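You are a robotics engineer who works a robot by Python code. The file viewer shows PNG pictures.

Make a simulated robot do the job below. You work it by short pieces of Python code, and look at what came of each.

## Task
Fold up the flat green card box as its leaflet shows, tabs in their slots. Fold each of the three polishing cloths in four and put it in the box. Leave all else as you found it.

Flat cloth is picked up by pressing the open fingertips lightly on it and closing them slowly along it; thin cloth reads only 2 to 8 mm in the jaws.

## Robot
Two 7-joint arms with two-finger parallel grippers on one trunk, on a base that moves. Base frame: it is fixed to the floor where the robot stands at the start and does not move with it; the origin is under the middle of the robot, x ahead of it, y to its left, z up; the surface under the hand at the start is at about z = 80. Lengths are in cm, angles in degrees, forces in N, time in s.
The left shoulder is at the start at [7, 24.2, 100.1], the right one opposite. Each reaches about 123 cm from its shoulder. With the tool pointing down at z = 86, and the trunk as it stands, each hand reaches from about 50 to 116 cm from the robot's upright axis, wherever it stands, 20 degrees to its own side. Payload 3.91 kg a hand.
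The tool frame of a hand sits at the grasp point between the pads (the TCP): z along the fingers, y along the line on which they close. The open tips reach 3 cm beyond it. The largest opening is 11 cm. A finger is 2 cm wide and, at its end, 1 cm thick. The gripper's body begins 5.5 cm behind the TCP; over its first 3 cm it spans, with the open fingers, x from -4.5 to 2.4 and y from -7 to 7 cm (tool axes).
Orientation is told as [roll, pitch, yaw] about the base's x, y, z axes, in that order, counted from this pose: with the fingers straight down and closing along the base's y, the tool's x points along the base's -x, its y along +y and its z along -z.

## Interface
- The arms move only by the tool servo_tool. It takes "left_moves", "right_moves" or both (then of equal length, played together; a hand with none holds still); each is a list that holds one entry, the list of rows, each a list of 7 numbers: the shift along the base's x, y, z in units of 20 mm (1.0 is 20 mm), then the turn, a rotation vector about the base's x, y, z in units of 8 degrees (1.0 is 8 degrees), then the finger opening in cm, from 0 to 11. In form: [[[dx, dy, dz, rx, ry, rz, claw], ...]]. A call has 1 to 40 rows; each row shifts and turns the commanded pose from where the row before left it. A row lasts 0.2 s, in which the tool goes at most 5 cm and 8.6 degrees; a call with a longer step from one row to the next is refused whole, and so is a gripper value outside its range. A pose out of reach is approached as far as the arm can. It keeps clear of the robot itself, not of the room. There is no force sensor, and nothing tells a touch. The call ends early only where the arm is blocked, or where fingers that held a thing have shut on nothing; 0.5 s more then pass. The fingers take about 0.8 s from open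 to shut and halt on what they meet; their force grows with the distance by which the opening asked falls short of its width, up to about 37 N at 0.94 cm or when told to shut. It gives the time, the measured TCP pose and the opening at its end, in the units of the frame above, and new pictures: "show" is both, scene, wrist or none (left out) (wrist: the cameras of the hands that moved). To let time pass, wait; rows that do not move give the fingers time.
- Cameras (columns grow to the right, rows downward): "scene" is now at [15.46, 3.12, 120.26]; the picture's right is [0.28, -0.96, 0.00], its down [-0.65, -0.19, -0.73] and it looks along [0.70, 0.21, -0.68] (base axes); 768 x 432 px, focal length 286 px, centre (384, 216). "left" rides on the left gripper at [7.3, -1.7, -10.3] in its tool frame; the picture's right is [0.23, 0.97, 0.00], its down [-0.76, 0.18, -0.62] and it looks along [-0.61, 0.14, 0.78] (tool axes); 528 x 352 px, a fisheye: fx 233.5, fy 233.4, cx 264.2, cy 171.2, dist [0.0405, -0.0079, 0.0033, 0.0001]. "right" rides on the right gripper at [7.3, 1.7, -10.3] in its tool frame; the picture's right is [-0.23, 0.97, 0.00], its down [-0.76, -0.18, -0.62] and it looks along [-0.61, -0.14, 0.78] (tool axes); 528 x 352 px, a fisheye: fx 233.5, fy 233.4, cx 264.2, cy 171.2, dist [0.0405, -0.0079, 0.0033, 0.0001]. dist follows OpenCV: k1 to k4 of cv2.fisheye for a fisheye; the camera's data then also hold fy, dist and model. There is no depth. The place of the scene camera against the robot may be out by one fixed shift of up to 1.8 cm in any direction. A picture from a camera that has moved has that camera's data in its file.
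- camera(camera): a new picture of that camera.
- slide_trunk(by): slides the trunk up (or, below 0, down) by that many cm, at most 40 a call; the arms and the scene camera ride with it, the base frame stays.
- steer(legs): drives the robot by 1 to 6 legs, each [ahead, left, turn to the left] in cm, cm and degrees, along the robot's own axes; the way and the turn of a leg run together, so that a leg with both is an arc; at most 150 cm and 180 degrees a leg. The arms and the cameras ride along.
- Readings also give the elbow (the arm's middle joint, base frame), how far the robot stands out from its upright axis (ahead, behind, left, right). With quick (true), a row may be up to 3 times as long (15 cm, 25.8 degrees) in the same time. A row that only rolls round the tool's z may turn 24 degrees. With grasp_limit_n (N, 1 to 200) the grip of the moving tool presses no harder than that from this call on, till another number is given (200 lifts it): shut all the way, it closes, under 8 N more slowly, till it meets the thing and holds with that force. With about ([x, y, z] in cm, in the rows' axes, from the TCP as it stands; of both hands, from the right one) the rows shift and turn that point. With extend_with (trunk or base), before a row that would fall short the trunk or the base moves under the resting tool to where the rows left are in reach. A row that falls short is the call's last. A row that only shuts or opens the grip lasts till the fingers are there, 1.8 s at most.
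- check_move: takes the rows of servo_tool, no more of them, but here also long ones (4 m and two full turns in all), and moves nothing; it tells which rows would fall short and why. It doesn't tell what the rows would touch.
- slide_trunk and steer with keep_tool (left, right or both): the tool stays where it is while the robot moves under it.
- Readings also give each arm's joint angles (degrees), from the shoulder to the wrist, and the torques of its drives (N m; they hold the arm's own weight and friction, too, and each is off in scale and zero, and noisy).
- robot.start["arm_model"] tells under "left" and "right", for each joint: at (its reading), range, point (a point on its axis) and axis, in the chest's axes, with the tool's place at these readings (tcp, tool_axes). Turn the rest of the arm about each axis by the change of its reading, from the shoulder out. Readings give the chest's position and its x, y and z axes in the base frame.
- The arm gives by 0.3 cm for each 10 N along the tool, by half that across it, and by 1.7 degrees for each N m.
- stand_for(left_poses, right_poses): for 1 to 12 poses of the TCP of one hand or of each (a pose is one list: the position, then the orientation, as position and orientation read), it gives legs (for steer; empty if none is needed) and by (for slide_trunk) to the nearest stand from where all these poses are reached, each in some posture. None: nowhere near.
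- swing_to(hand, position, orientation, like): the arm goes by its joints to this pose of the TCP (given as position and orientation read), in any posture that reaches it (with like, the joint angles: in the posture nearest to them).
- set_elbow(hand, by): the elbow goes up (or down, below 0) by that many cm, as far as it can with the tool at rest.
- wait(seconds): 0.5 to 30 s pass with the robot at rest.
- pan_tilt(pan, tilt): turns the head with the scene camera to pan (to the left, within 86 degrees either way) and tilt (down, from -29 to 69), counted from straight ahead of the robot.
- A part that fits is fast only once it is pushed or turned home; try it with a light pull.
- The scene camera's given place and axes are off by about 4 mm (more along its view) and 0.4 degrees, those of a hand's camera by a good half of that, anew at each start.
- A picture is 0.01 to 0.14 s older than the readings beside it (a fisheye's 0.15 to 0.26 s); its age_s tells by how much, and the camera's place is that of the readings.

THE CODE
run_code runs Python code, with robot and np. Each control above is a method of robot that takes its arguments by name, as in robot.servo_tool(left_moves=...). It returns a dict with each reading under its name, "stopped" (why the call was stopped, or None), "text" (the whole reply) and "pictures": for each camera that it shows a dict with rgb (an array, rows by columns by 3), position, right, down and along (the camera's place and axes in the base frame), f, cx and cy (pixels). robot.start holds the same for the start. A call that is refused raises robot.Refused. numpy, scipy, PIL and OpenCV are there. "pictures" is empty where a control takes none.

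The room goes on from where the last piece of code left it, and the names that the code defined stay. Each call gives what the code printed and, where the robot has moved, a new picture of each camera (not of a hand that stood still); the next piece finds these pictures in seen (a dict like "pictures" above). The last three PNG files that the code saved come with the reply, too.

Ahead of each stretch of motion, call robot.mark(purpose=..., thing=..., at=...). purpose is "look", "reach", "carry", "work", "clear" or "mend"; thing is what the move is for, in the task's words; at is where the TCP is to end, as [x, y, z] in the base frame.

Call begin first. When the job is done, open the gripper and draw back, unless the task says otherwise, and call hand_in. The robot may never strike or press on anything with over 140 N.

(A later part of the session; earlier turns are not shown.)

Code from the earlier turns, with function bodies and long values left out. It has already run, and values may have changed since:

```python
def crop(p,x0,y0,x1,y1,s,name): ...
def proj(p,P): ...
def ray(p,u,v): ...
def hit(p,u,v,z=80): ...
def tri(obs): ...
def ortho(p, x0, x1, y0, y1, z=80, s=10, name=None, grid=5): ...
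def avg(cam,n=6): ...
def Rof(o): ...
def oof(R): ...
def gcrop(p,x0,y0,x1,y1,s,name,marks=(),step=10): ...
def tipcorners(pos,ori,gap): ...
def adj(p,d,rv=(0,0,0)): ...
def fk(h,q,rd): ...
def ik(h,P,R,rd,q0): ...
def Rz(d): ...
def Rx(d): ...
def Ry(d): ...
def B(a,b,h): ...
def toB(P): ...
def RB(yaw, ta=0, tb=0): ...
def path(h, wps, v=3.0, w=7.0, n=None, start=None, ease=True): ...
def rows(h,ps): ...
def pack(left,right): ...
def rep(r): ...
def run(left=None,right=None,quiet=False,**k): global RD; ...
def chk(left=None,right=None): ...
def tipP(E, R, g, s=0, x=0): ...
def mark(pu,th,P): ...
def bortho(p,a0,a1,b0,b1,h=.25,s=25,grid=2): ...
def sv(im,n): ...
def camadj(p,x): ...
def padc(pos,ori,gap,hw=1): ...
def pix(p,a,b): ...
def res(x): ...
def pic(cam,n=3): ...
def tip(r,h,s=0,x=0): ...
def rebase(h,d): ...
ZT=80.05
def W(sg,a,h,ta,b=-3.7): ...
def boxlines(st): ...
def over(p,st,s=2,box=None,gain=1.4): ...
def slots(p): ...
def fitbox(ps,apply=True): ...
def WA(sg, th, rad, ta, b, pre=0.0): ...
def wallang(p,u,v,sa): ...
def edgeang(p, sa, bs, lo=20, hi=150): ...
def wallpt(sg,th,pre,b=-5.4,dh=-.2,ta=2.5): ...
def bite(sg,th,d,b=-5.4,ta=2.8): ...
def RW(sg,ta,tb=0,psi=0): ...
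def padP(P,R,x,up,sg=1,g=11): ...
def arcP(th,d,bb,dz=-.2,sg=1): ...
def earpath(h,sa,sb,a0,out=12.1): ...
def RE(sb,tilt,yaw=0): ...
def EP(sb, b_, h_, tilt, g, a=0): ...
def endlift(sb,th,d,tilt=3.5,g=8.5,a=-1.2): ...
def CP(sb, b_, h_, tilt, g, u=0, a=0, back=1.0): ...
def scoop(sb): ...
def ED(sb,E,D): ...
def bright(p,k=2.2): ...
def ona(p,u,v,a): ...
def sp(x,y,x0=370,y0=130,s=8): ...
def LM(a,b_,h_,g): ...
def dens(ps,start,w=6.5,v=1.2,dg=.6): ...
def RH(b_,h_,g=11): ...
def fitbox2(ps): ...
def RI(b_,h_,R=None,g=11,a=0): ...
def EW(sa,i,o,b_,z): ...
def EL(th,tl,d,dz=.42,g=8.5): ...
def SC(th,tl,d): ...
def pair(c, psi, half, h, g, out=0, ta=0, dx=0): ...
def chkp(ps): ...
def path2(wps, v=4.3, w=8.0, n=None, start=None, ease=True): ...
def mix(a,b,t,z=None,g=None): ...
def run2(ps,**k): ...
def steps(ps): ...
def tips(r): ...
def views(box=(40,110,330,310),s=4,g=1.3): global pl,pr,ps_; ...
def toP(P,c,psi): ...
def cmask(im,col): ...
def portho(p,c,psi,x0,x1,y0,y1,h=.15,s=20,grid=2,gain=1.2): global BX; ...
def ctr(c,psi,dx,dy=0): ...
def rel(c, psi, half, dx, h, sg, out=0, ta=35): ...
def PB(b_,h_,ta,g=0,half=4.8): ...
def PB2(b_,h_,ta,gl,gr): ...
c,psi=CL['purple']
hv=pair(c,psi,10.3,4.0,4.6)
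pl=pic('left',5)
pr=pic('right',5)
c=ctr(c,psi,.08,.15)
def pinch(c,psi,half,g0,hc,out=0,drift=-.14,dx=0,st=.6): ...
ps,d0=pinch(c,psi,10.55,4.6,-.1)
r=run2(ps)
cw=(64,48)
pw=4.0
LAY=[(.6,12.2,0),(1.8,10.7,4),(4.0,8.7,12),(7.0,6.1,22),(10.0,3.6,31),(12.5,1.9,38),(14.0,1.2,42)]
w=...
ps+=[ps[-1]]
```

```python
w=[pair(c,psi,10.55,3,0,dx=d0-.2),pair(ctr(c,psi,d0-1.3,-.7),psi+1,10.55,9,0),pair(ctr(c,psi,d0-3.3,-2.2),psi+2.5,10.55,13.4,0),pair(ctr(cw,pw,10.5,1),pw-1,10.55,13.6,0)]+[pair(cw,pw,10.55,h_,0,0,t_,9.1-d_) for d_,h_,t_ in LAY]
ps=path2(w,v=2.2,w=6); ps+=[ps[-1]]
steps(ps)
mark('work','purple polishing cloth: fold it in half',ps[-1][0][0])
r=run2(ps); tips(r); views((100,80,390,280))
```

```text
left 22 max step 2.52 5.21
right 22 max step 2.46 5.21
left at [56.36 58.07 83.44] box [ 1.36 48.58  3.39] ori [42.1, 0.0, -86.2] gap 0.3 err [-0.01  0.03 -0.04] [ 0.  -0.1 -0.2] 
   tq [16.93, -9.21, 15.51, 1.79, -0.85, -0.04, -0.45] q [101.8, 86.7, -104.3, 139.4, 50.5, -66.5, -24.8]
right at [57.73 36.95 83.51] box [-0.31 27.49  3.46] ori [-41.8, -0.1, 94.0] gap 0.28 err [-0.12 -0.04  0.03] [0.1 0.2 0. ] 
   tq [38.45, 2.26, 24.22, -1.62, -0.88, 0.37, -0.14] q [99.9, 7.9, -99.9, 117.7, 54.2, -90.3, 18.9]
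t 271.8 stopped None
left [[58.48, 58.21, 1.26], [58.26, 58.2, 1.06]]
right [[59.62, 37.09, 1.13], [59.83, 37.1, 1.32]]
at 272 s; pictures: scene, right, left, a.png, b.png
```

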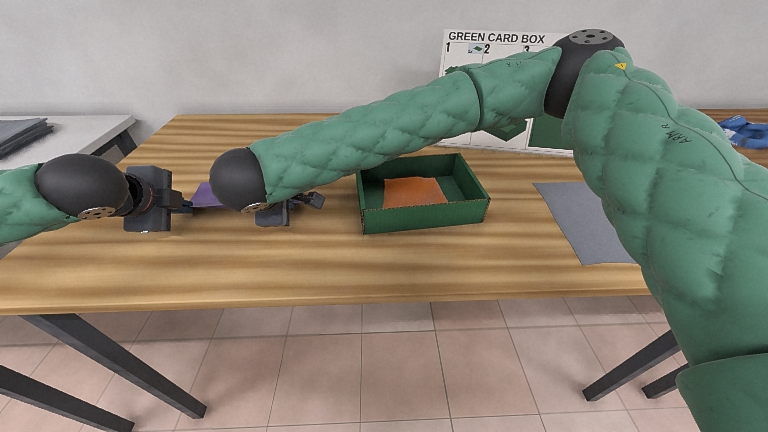

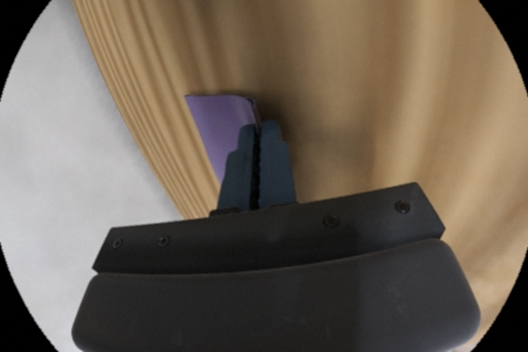

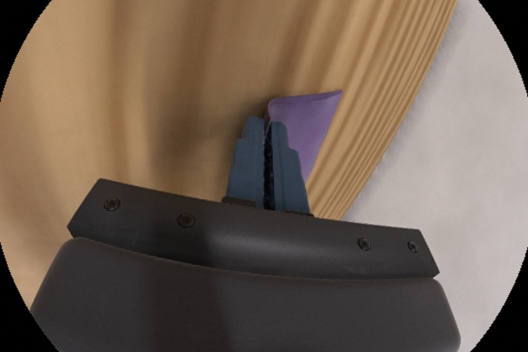

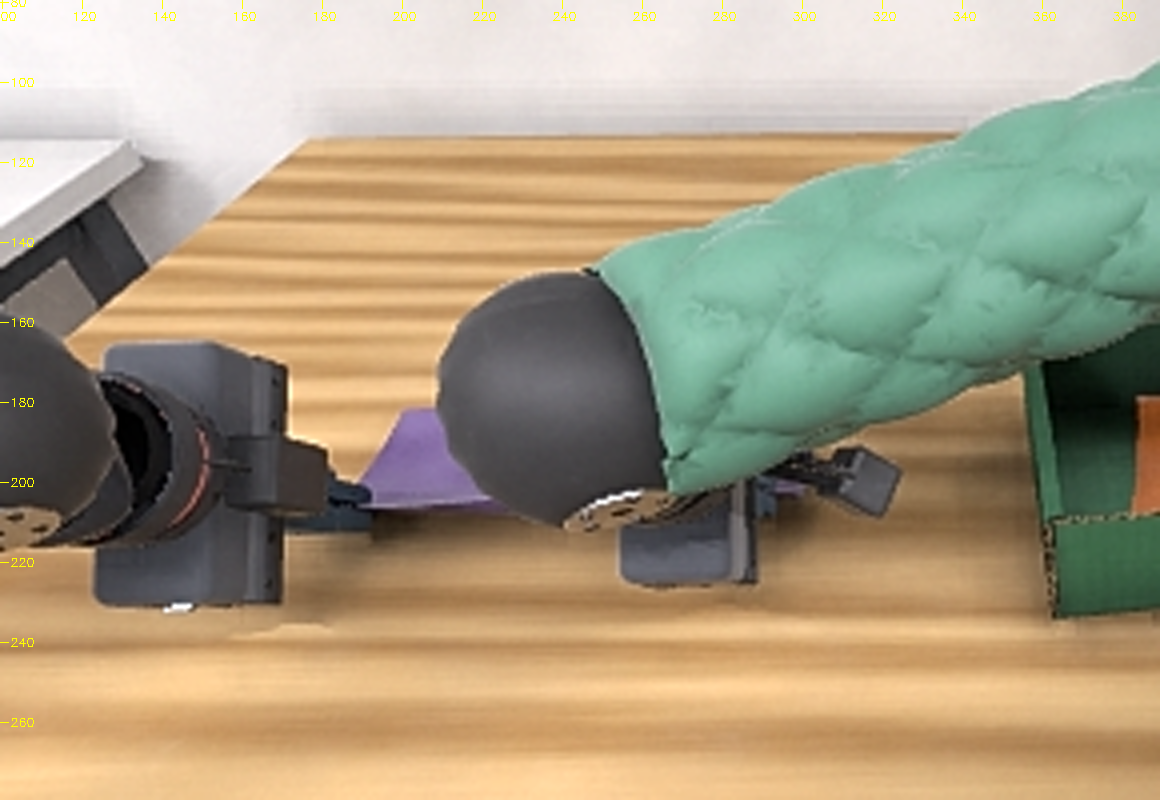

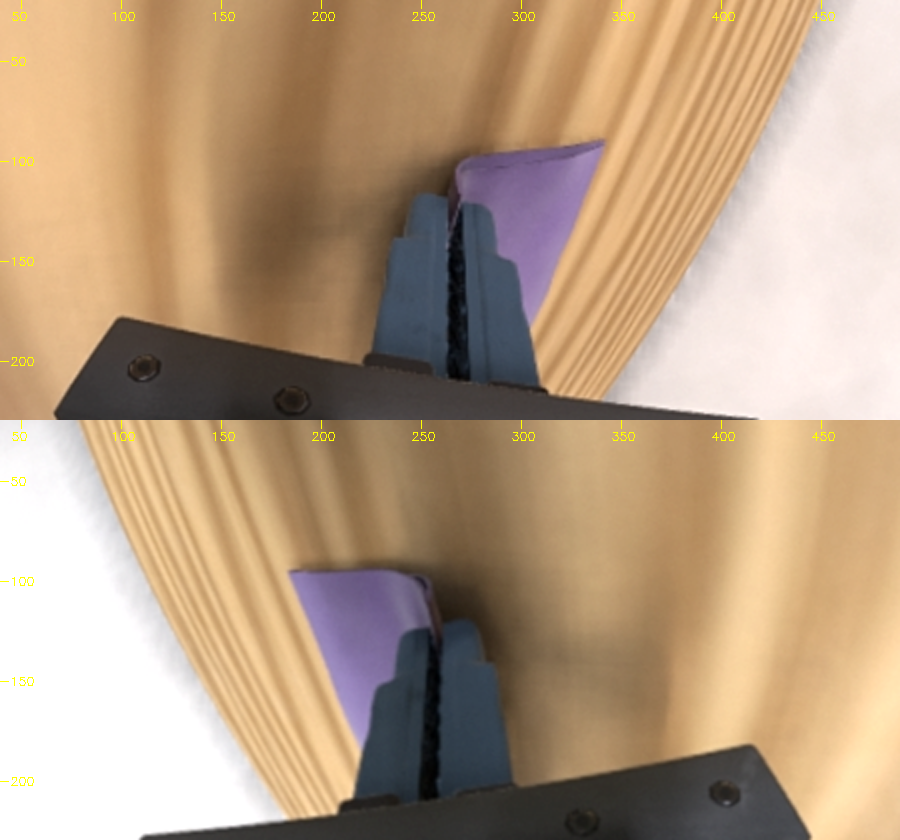

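```python
ps=rel(cw,pw,10.55,-4.9,1.2,-1,ta=42)
ps+=path2([pair(ctr(cw,pw,-6.3,1.5),pw+13,10,5.4,2.8,.5,33),pair(ctr(cw,pw,-3.5,6),pw+50,7.3,6.0,3.2,1.5,15),pair(cw,pw+90,4.8,3.6,3.6,2,0,11.0)],start=ps[-1],ease=False,w=7.8); ps+=[ps[-1]]
steps(ps); chkp(ps+[pair(cw,pw+90,4.8,0,4,2,0,11.5),pair(cw,pw+90,4.8,9,0,2,15,0),pair(cw,pw+90,4.8,1.2,0,2,40,-10)])
mark('reach','purple polishing cloth: its left end',ps[-1][0][0])
r=run2(ps); tips(r); views((100,80,390,280))
sv(np.vstack([portho(q,cw,pw,-8,8,-15,15,h=.25,s=30,grid=1) for q in(pl,pr)]),'c.png')
```

```text
left 18 max step 1.61 7.68
right 18 max step 2.36 7.7
every row is in reach
left at [58.35 58.69 86.67] box [ 3.41 48.91  6.62] ori [0.0, -2.1, 3.8] gap 3.5 err [0.01 0.06 0.02] [ 0.  -0.1 -0.2] 
   tq [25.51, -12.22, 17.32, -0.52, -0.41, -0.2, -0.4] q [106.0, 75.1, -99.9, 122.0, 94.2, -91.1, 50.3]
right at [68.01 59.37 86.71] box [13.07 48.21  6.66] ori [0.1, -2.2, -175.7] gap 3.48 err [-0.12  0.05  0.06] [-0.1  0.2  0.3] 
   tq [43.48, 3.52, 20.62, -1.58, -0.31, 0.82, 0.09] q [96.3, -16.6, -90.3, 60.9, 98.0, -91.4, -106.7]
t 276.0 stopped None
left [[58.34, 60.44, 3.62], [58.58, 56.95, 3.62]]
right [[68.03, 57.62, 3.67], [67.76, 61.09, 3.66]]
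at 276 s; pictures: scene, right, left, a.png, b.png, c.png
```

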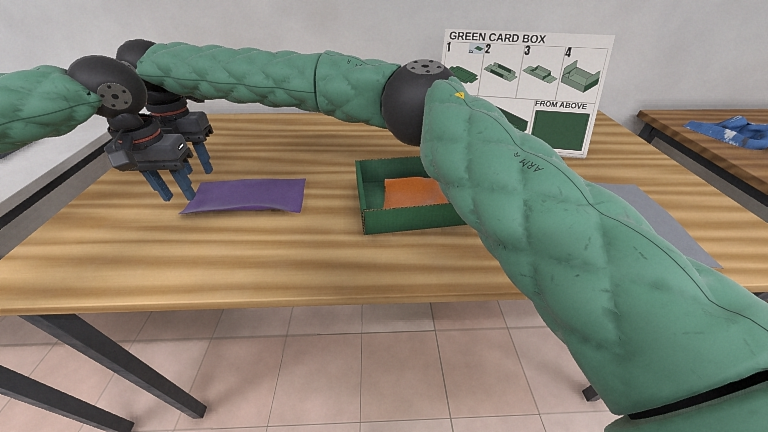

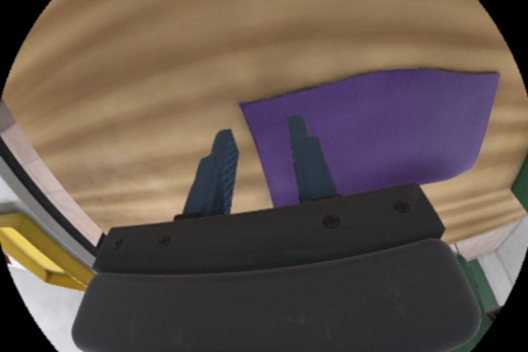

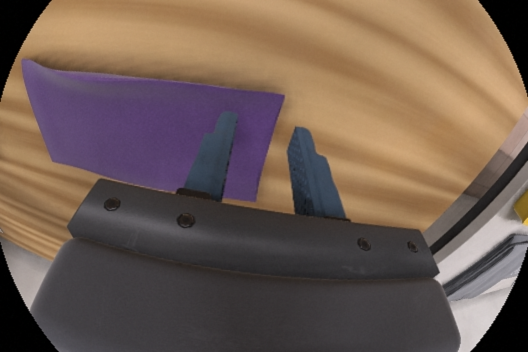

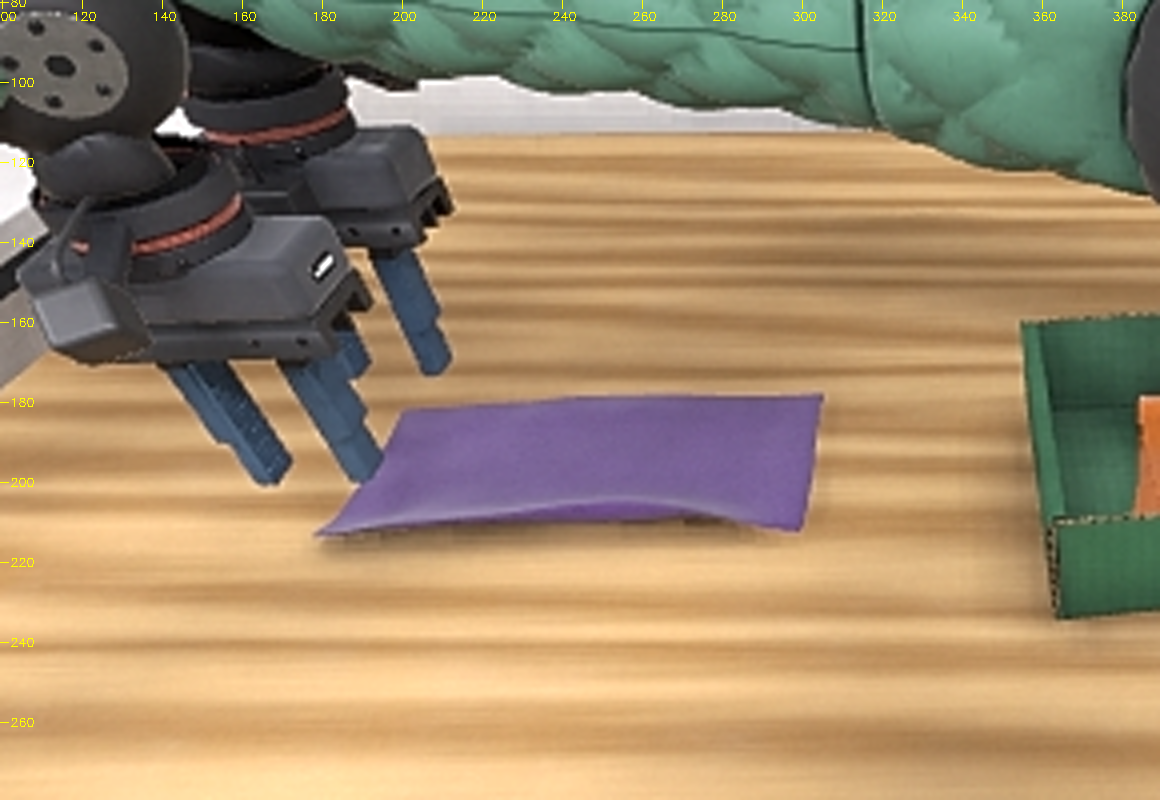

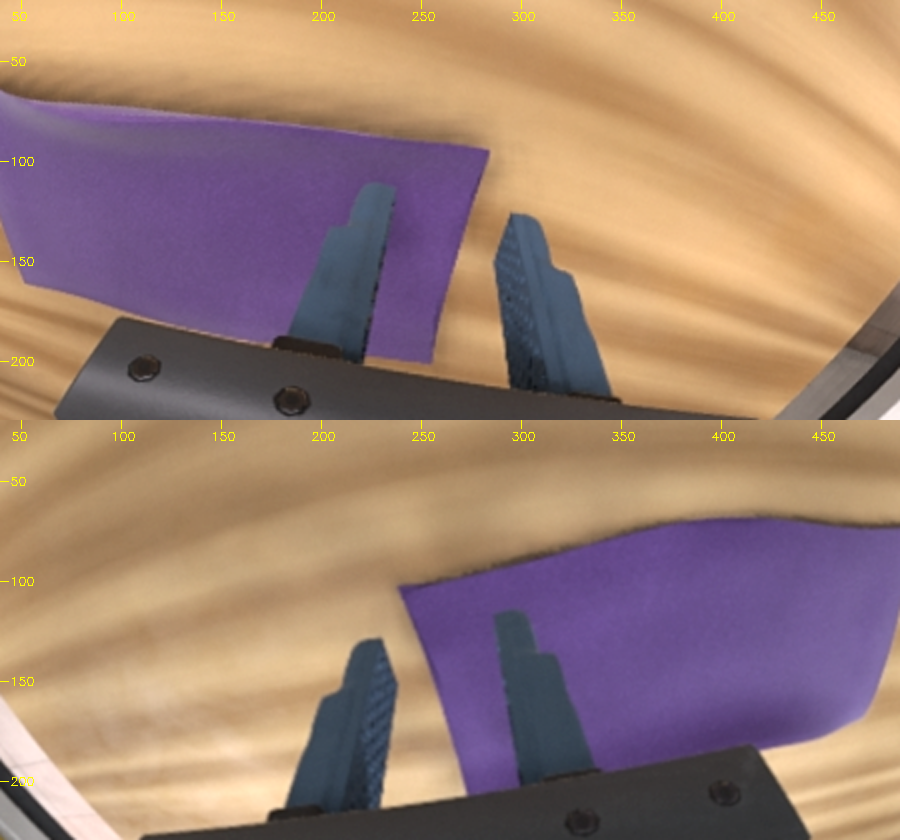

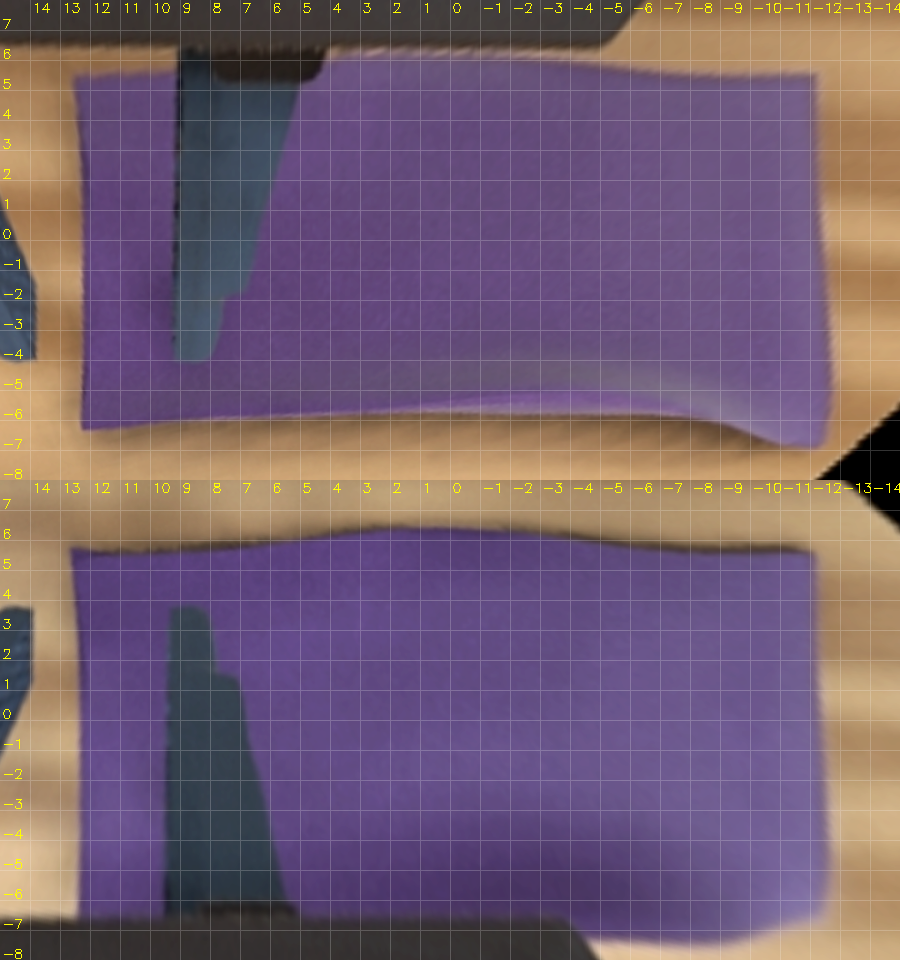

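```python
c2=ctr(cw,pw,-.4,0); psi2=pw+89
ps,d0=pinch(c2,psi2,4.8,4.0,-.02,2,-.15,9.65); ps=ps[1:]; ps=[pair(c2,psi2,4.8,2.3,4.0,2,0,10.0)]+ps; print(d0)
mark('work','purple polishing cloth: pinch its left end',ps[-1][0][0])
r=run2(ps); tips(r); views((100,100,390,300))
sv(np.vstack([portho(q,cw,pw,-8,8,-15,15,h=.25,s=30,grid=1) for q in(pl,pr)]),'c.png')
```

```text
8.450000000000001
left at [58.26 56.23 83.24] box [ 2.97 46.49  3.19] ori [-0.2, -2.2, 2.8] gap 0.07 err [-0.    0.08  0.21] [-0.2 -0.2 -0.2] 
   tq [24.0, -11.15, 14.34, 1.04, -0.08, -0.01, -0.29] q [102.8, 73.5, -100.4, 123.3, 91.9, -88.0, 52.3]
right at [67.88 56.74 83.35] box [12.57 45.62  3.3 ] ori [-0.1, -2.2, -176.9] gap 0.3 err [-0.18  0.07  0.32] [0.1 0.2 0.1] 
   tq [40.25, 4.13, 16.57, -2.08, -0.38, 0.28, 0.1] q [94.6, -13.2, -91.9, 65.8, 97.0, -89.2, -104.1]
t 278.9 stopped None
left [[58.37, 56.26, 0.19], [58.38, 56.19, 0.19]]
right [[67.77, 56.59, 0.3], [67.76, 56.89, 0.3]]
at 279 s; pictures: scene, right, left, a.png, b.png, c.png
```

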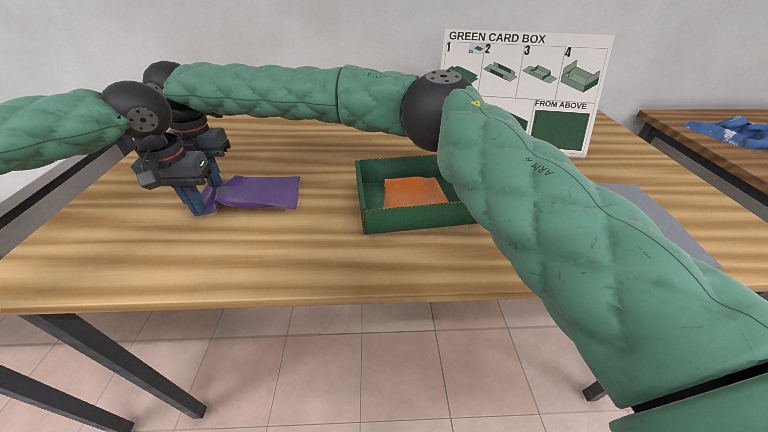

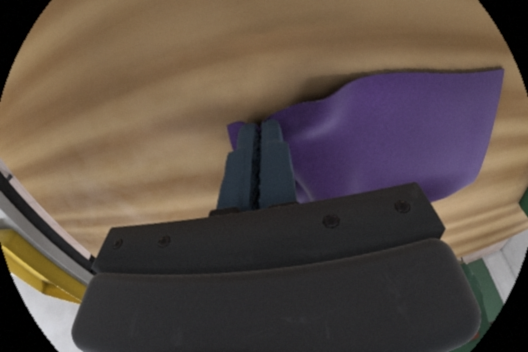

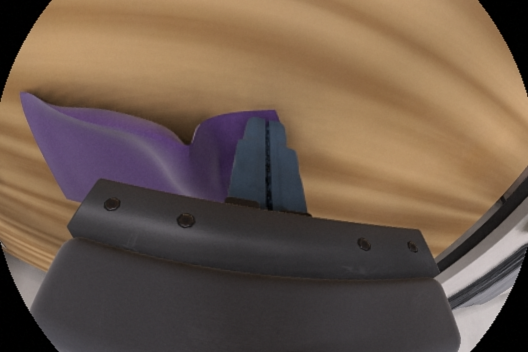

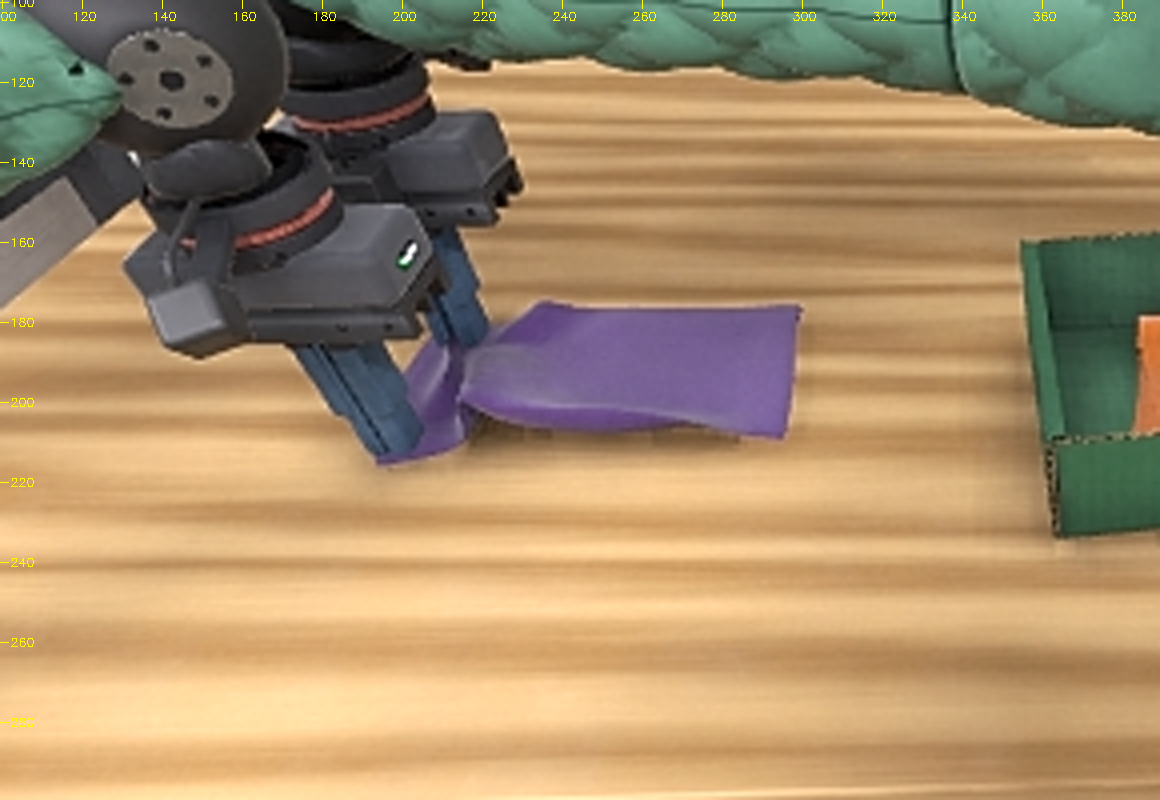

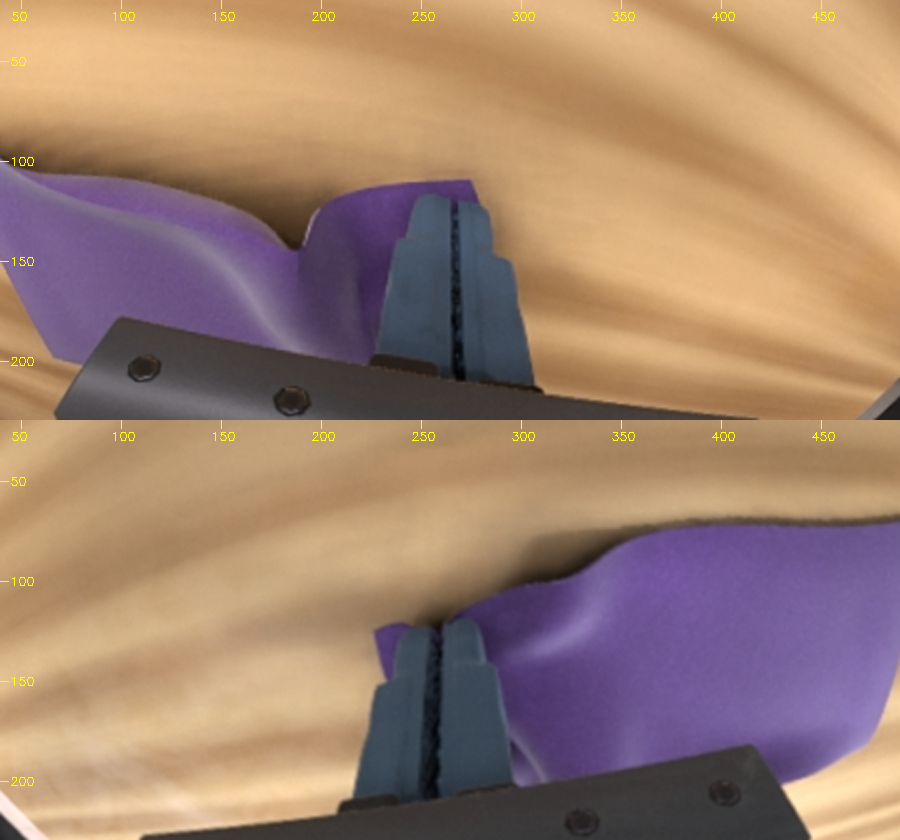

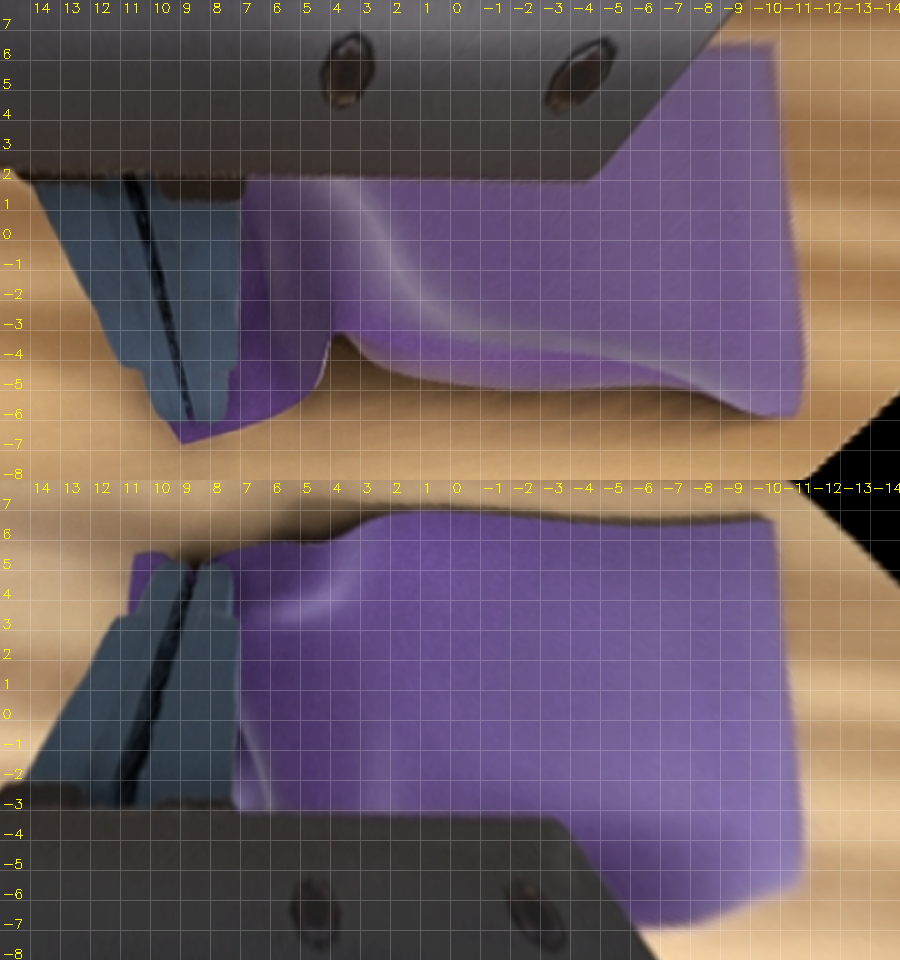

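```python
ps=path2([pair(c2,psi2,4.8,-.02,0,2,0,d0+5.0)],v=1.0); ps+=[ps[-1]]
mark('mend','purple polishing cloth: pull it straight',ps[-1][0][0])
r=run2(ps); tips(r); views((100,100,390,300))
sv(np.vstack([portho(q,cw,pw,-8,8,-12,18,h=.25,s=30,grid=1) for q in(pl,pr)]),'c.png')
```

```text
left at [58.   61.13 83.24] box [ 3.42 51.38  3.19] ori [-0.4, -2.1, 2.8] gap 0.05 err [ 0.   -0.02  0.21] [-0.4 -0.1 -0.2] 
   tq [22.15, -9.67, 14.11, 0.73, -0.54, -0.58, -0.32] q [103.7, 77.6, -101.3, 121.6, 91.7, -88.4, 46.4]
right at [67.71 61.66 83.35] box [13.1  50.52  3.3 ] ori [0.2, -2.3, -176.9] gap 0.3 err [-0.09 -0.    0.32] [-0.2  0.3  0.1] 
   tq [40.03, 1.82, 16.56, -1.1, -0.17, 1.06, -0.13] q [94.5, -19.5, -92.1, 57.2, 97.3, -89.7, -106.5]
t 280.8 stopped None
left [[58.11, 61.14, 0.19], [58.11, 61.09, 0.19]]
right [[67.6, 61.49, 0.3], [67.58, 61.79, 0.3]]
at 281 s; pictures: scene, right, left, a.png, b.png, c.png
```

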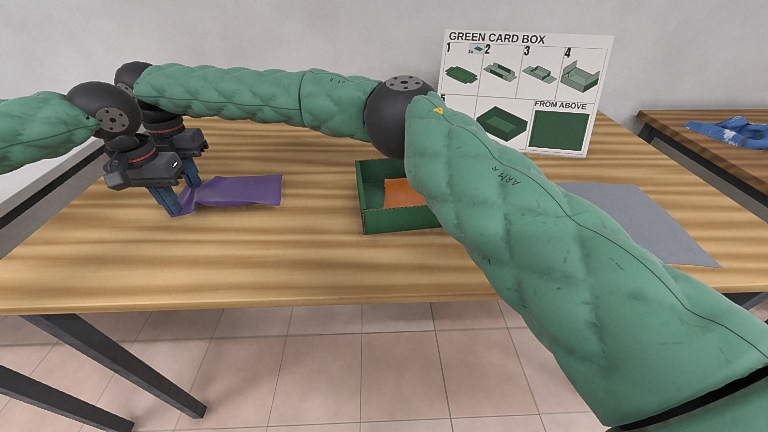

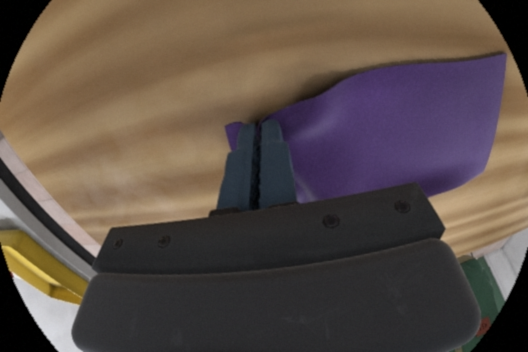

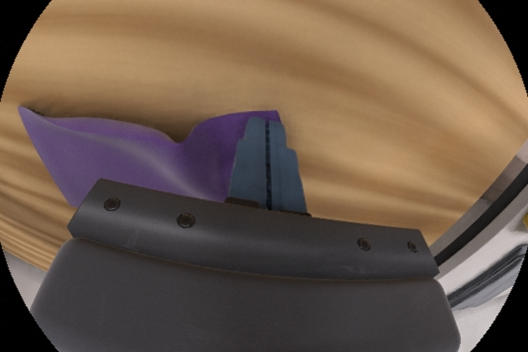

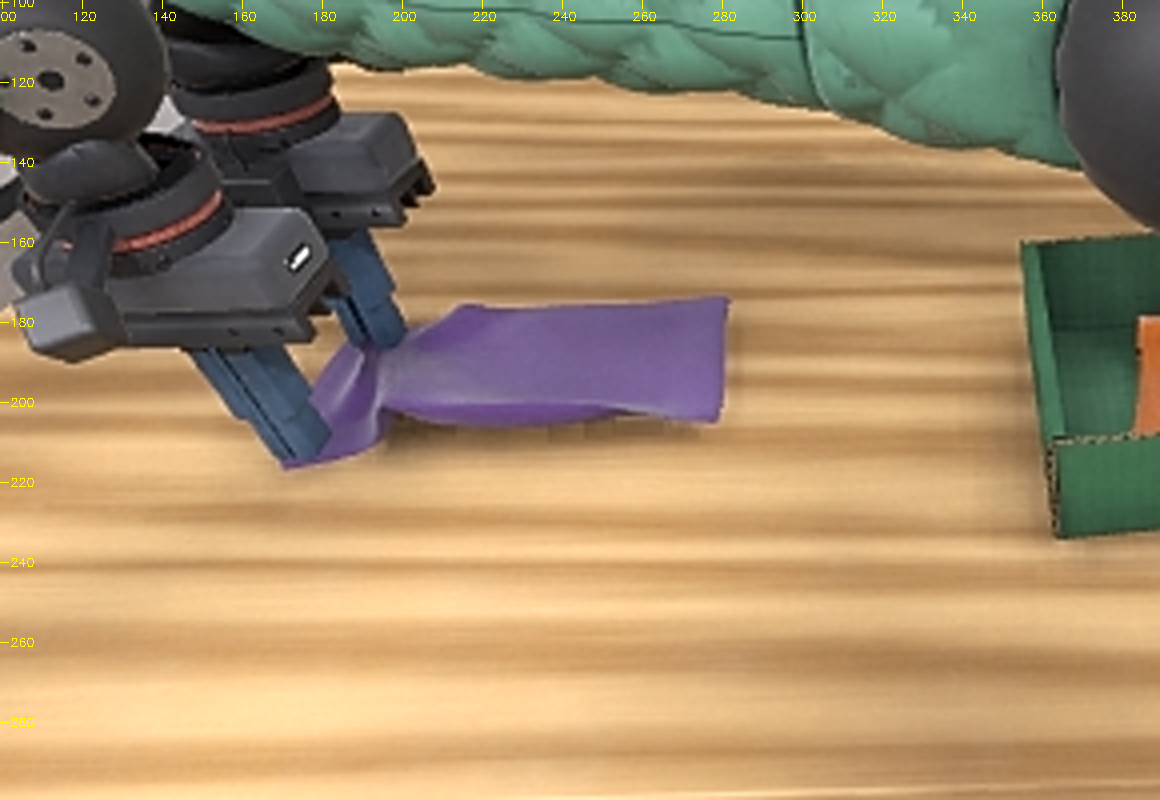

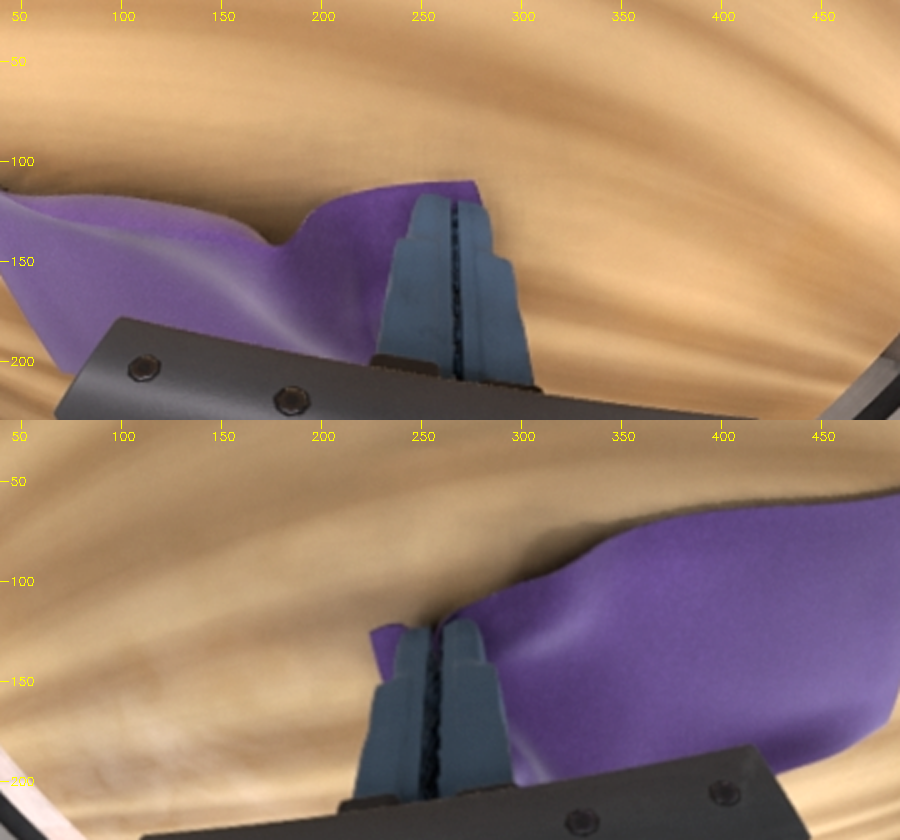

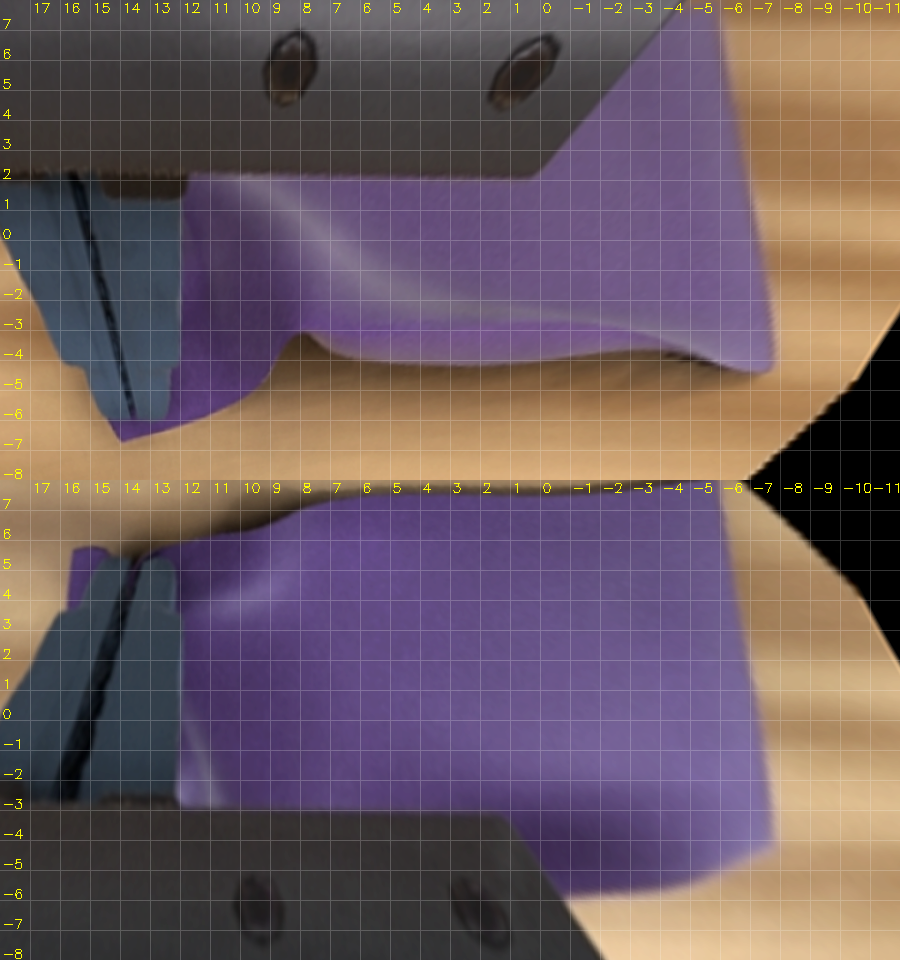

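```python
d1=d0+5.0
def PP(dl,hl,gl,dr,hr,gr): return [pair(c2,psi2,4.8,hl,gl,2,0,dl)[0],pair(c2,psi2,4.8,hr,gr,2,0,dr)[1]]
ps=[PP(d1+.2,-.02,0,d1+.3,.15,1.6),PP(d1+.6,-.02,0,d1+.6,.6,3.2),PP(d1+1.3,-.02,0,d1+.8,1.8,5),PP(d1+2.1,-.02,0,d1+.9,3,6.2),PP(d1+2.7,0,0,d1+.8,3.6,6.4),PP(d1+2.8,.9,0,d1+.5,3.6,6.4),PP(d1+2.2,2.4,2.3,d1+.2,3.6,6.4),PP(d1+1,3.4,4.6,d1,3.6,6.4),PP(d1-.2,3.6,6.4,d1-.2,3.6,6.4),PP(d1-.4,3.5,6.4,d1-.4,3.5,6.4),PP(d1-.4,3.5,6.4,d1-.4,3.5,6.4)]
mark('mend','purple polishing cloth: let it lie flat again',ps[-1][0][0])
r=run2(ps); tips(r); views((100,100,390,300))
sv(np.vstack([portho(q,cw,pw,-8,10,-10,20,h=.25,s=30,grid=1) for q in(pl,pr)]),'c.png')
```

```text
left at [58.05 60.82 86.5 ] box [ 3.42 51.06  6.45] ori [-0.2, -2.0, 2.8] gap 6.4 err [ 0.03  0.07 -0.05] [-0.2 -0.  -0.2] 
   tq [25.62, -11.7, 17.03, 0.8, -0.34, -0.3, -0.32] q [104.4, 77.1, -98.1, 121.5, 93.9, -91.7, 47.0]
right at [67.68 61.37 86.55] box [13.03 50.23  6.5 ] ori [0.4, -2.1, -176.9] gap 6.22 err [-0.14  0.11  0.  ] [-0.4  0.1  0.1] 
   tq [44.62, 5.24, 19.97, -3.2, -0.4, 0.7, 0.01] q [96.5, -19.0, -90.7, 57.8, 98.2, -91.4, -106.2]
t 283.5 stopped None
left [[58.0, 64.01, 3.44], [58.31, 57.62, 3.46]]
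right [[67.74, 58.24, 3.52], [67.4, 64.45, 3.48]]
at 283 s; pictures: scene, right, left, a.png, b.png, c.png
```

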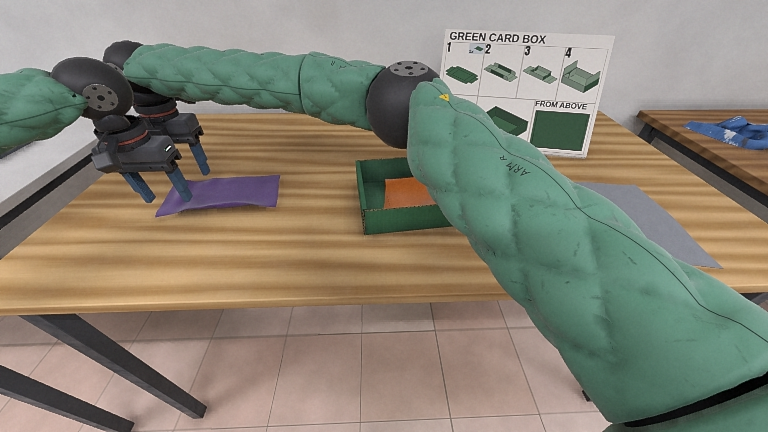

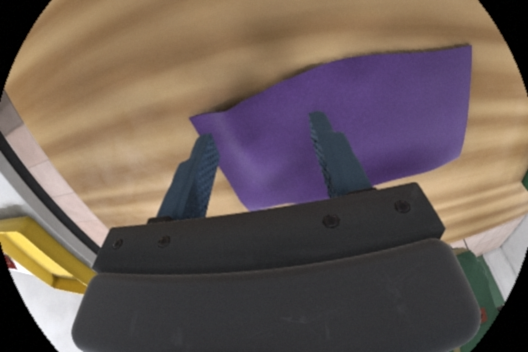

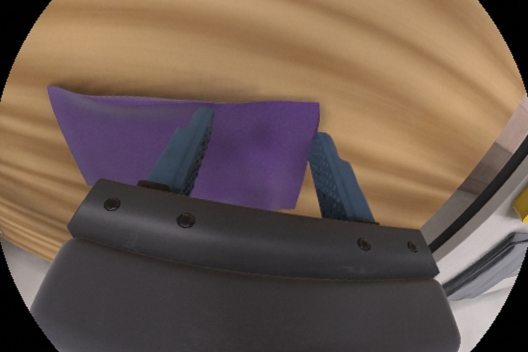

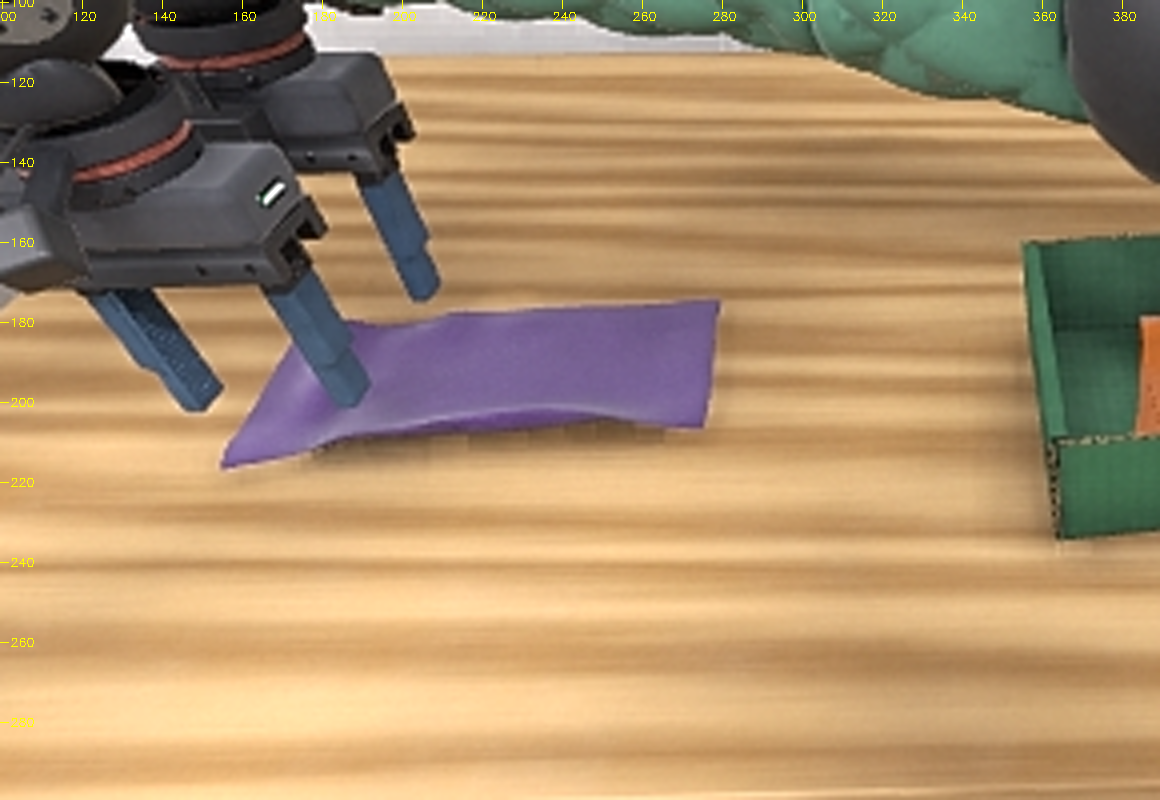

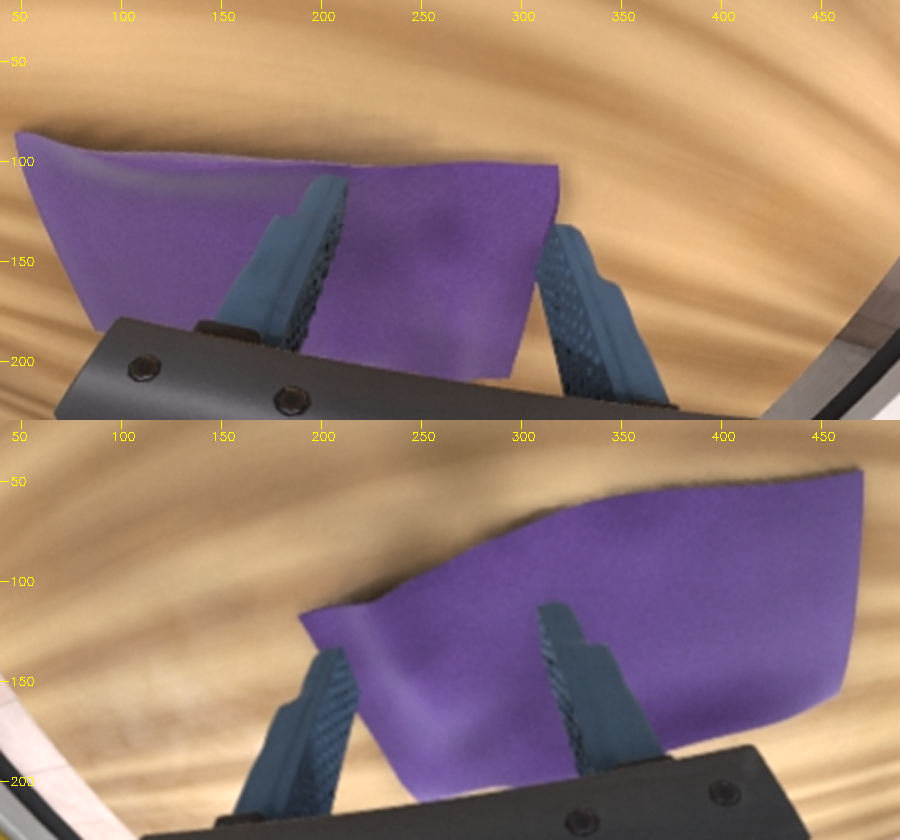

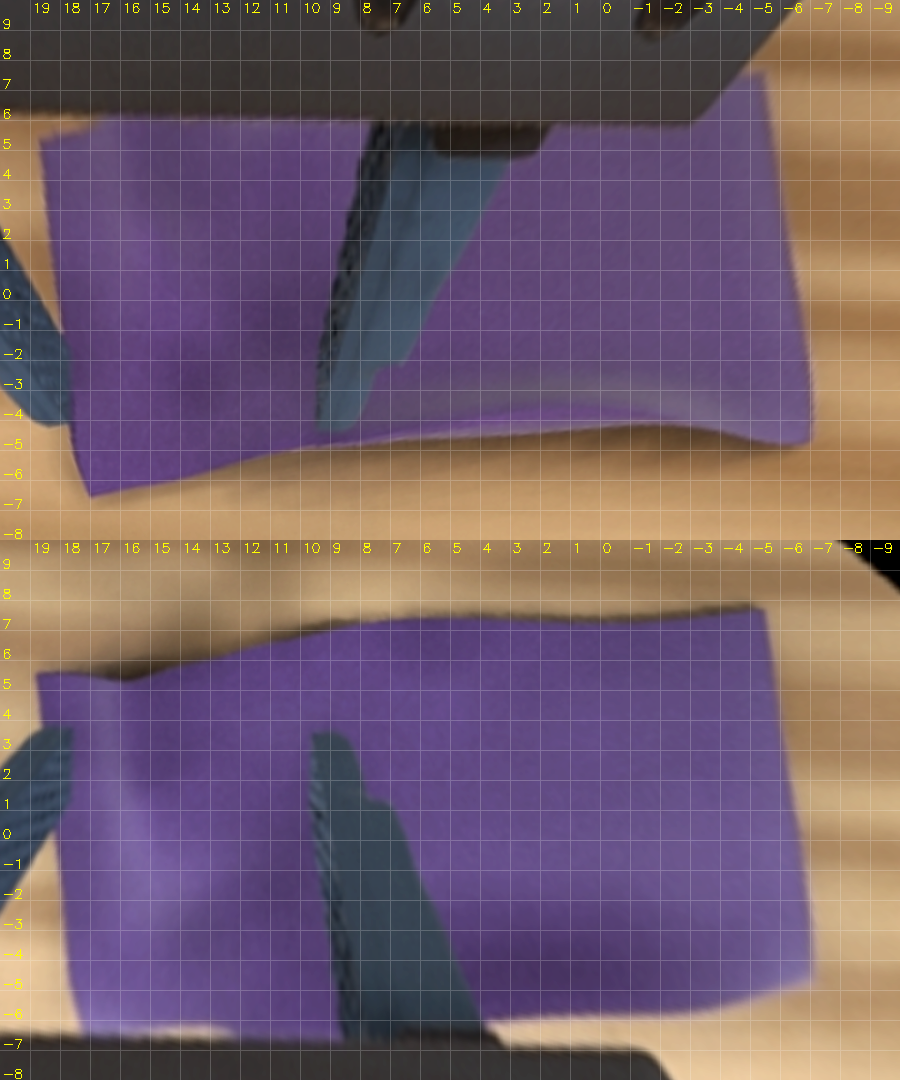

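```python
c3=ctr(cw,pw,.45,5.8); p3=pw+6
for q in((-6.55,17.0),(5.5,18.75),(7.65,-5.5),(-4.8,-7.1)): print(np.round(toP(np.r_[ctr(cw,pw,*q),ZT],c3,p3),2))
c2=ctr(c3,p3,-.25,0); psi2=p3+91
ps,d0=pinch(c2,psi2,4.8,6.1,-.03,2,-.13,8.15,st=.42); ps[0]=pair(c2,psi2-3,4.8,2.6,6.2,2,0,7.9); print(d0,len(ps))
steps(ps)
mark('mend','purple polishing cloth: pinch its left end again',ps[-1][0][0])
r=run2(ps); tips(r); views((100,100,390,300))
sv(np.vstack([portho(q,c3,p3,-8,8,-15,15,h=.25,s=30,grid=1) for q in(pl,pr)]),'c.png')
```

```text
[-5.79 11.87  0.  ]
[ 6.38 12.35  0.  ]
[  5.98 -11.99   0.  ]
[ -6.57 -12.28   0.  ]
6.2 20
left 20 max step 1.39 5.0
right 20 max step 1.48 5.0
left at [57.75 58.97 83.2 ] box [ 2.86 49.28  3.15] ori [0.1, -2.2, 10.9] gap 0.45 err [-0.05  0.05  0.18] [ 0.1 -0.2 -0.1] 
   tq [22.5, -10.59, 14.86, 1.82, -0.02, -0.16, -0.39] q [104.1, 75.9, -101.8, 123.0, 91.5, -88.6, 57.5]
right at [67.19 60.87 83.35] box [12.47 49.81  3.3 ] ori [0.2, -1.9, -168.9] gap 1.1 err [-0.24  0.07  0.33] [-0.2 -0.1  0.1] 
   tq [40.26, 4.16, 17.32, -0.76, -0.45, 0.42, 0.12] q [94.6, -18.3, -91.9, 59.8, 96.8, -89.8, -113.1]
t 288.1 stopped None
left [[57.82, 59.22, 0.15], [57.9, 58.78, 0.15]]
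right [[67.2, 60.3, 0.3], [66.99, 61.38, 0.3]]
at 288 s; pictures: scene, right, left, a.png, b.png, c.png
```

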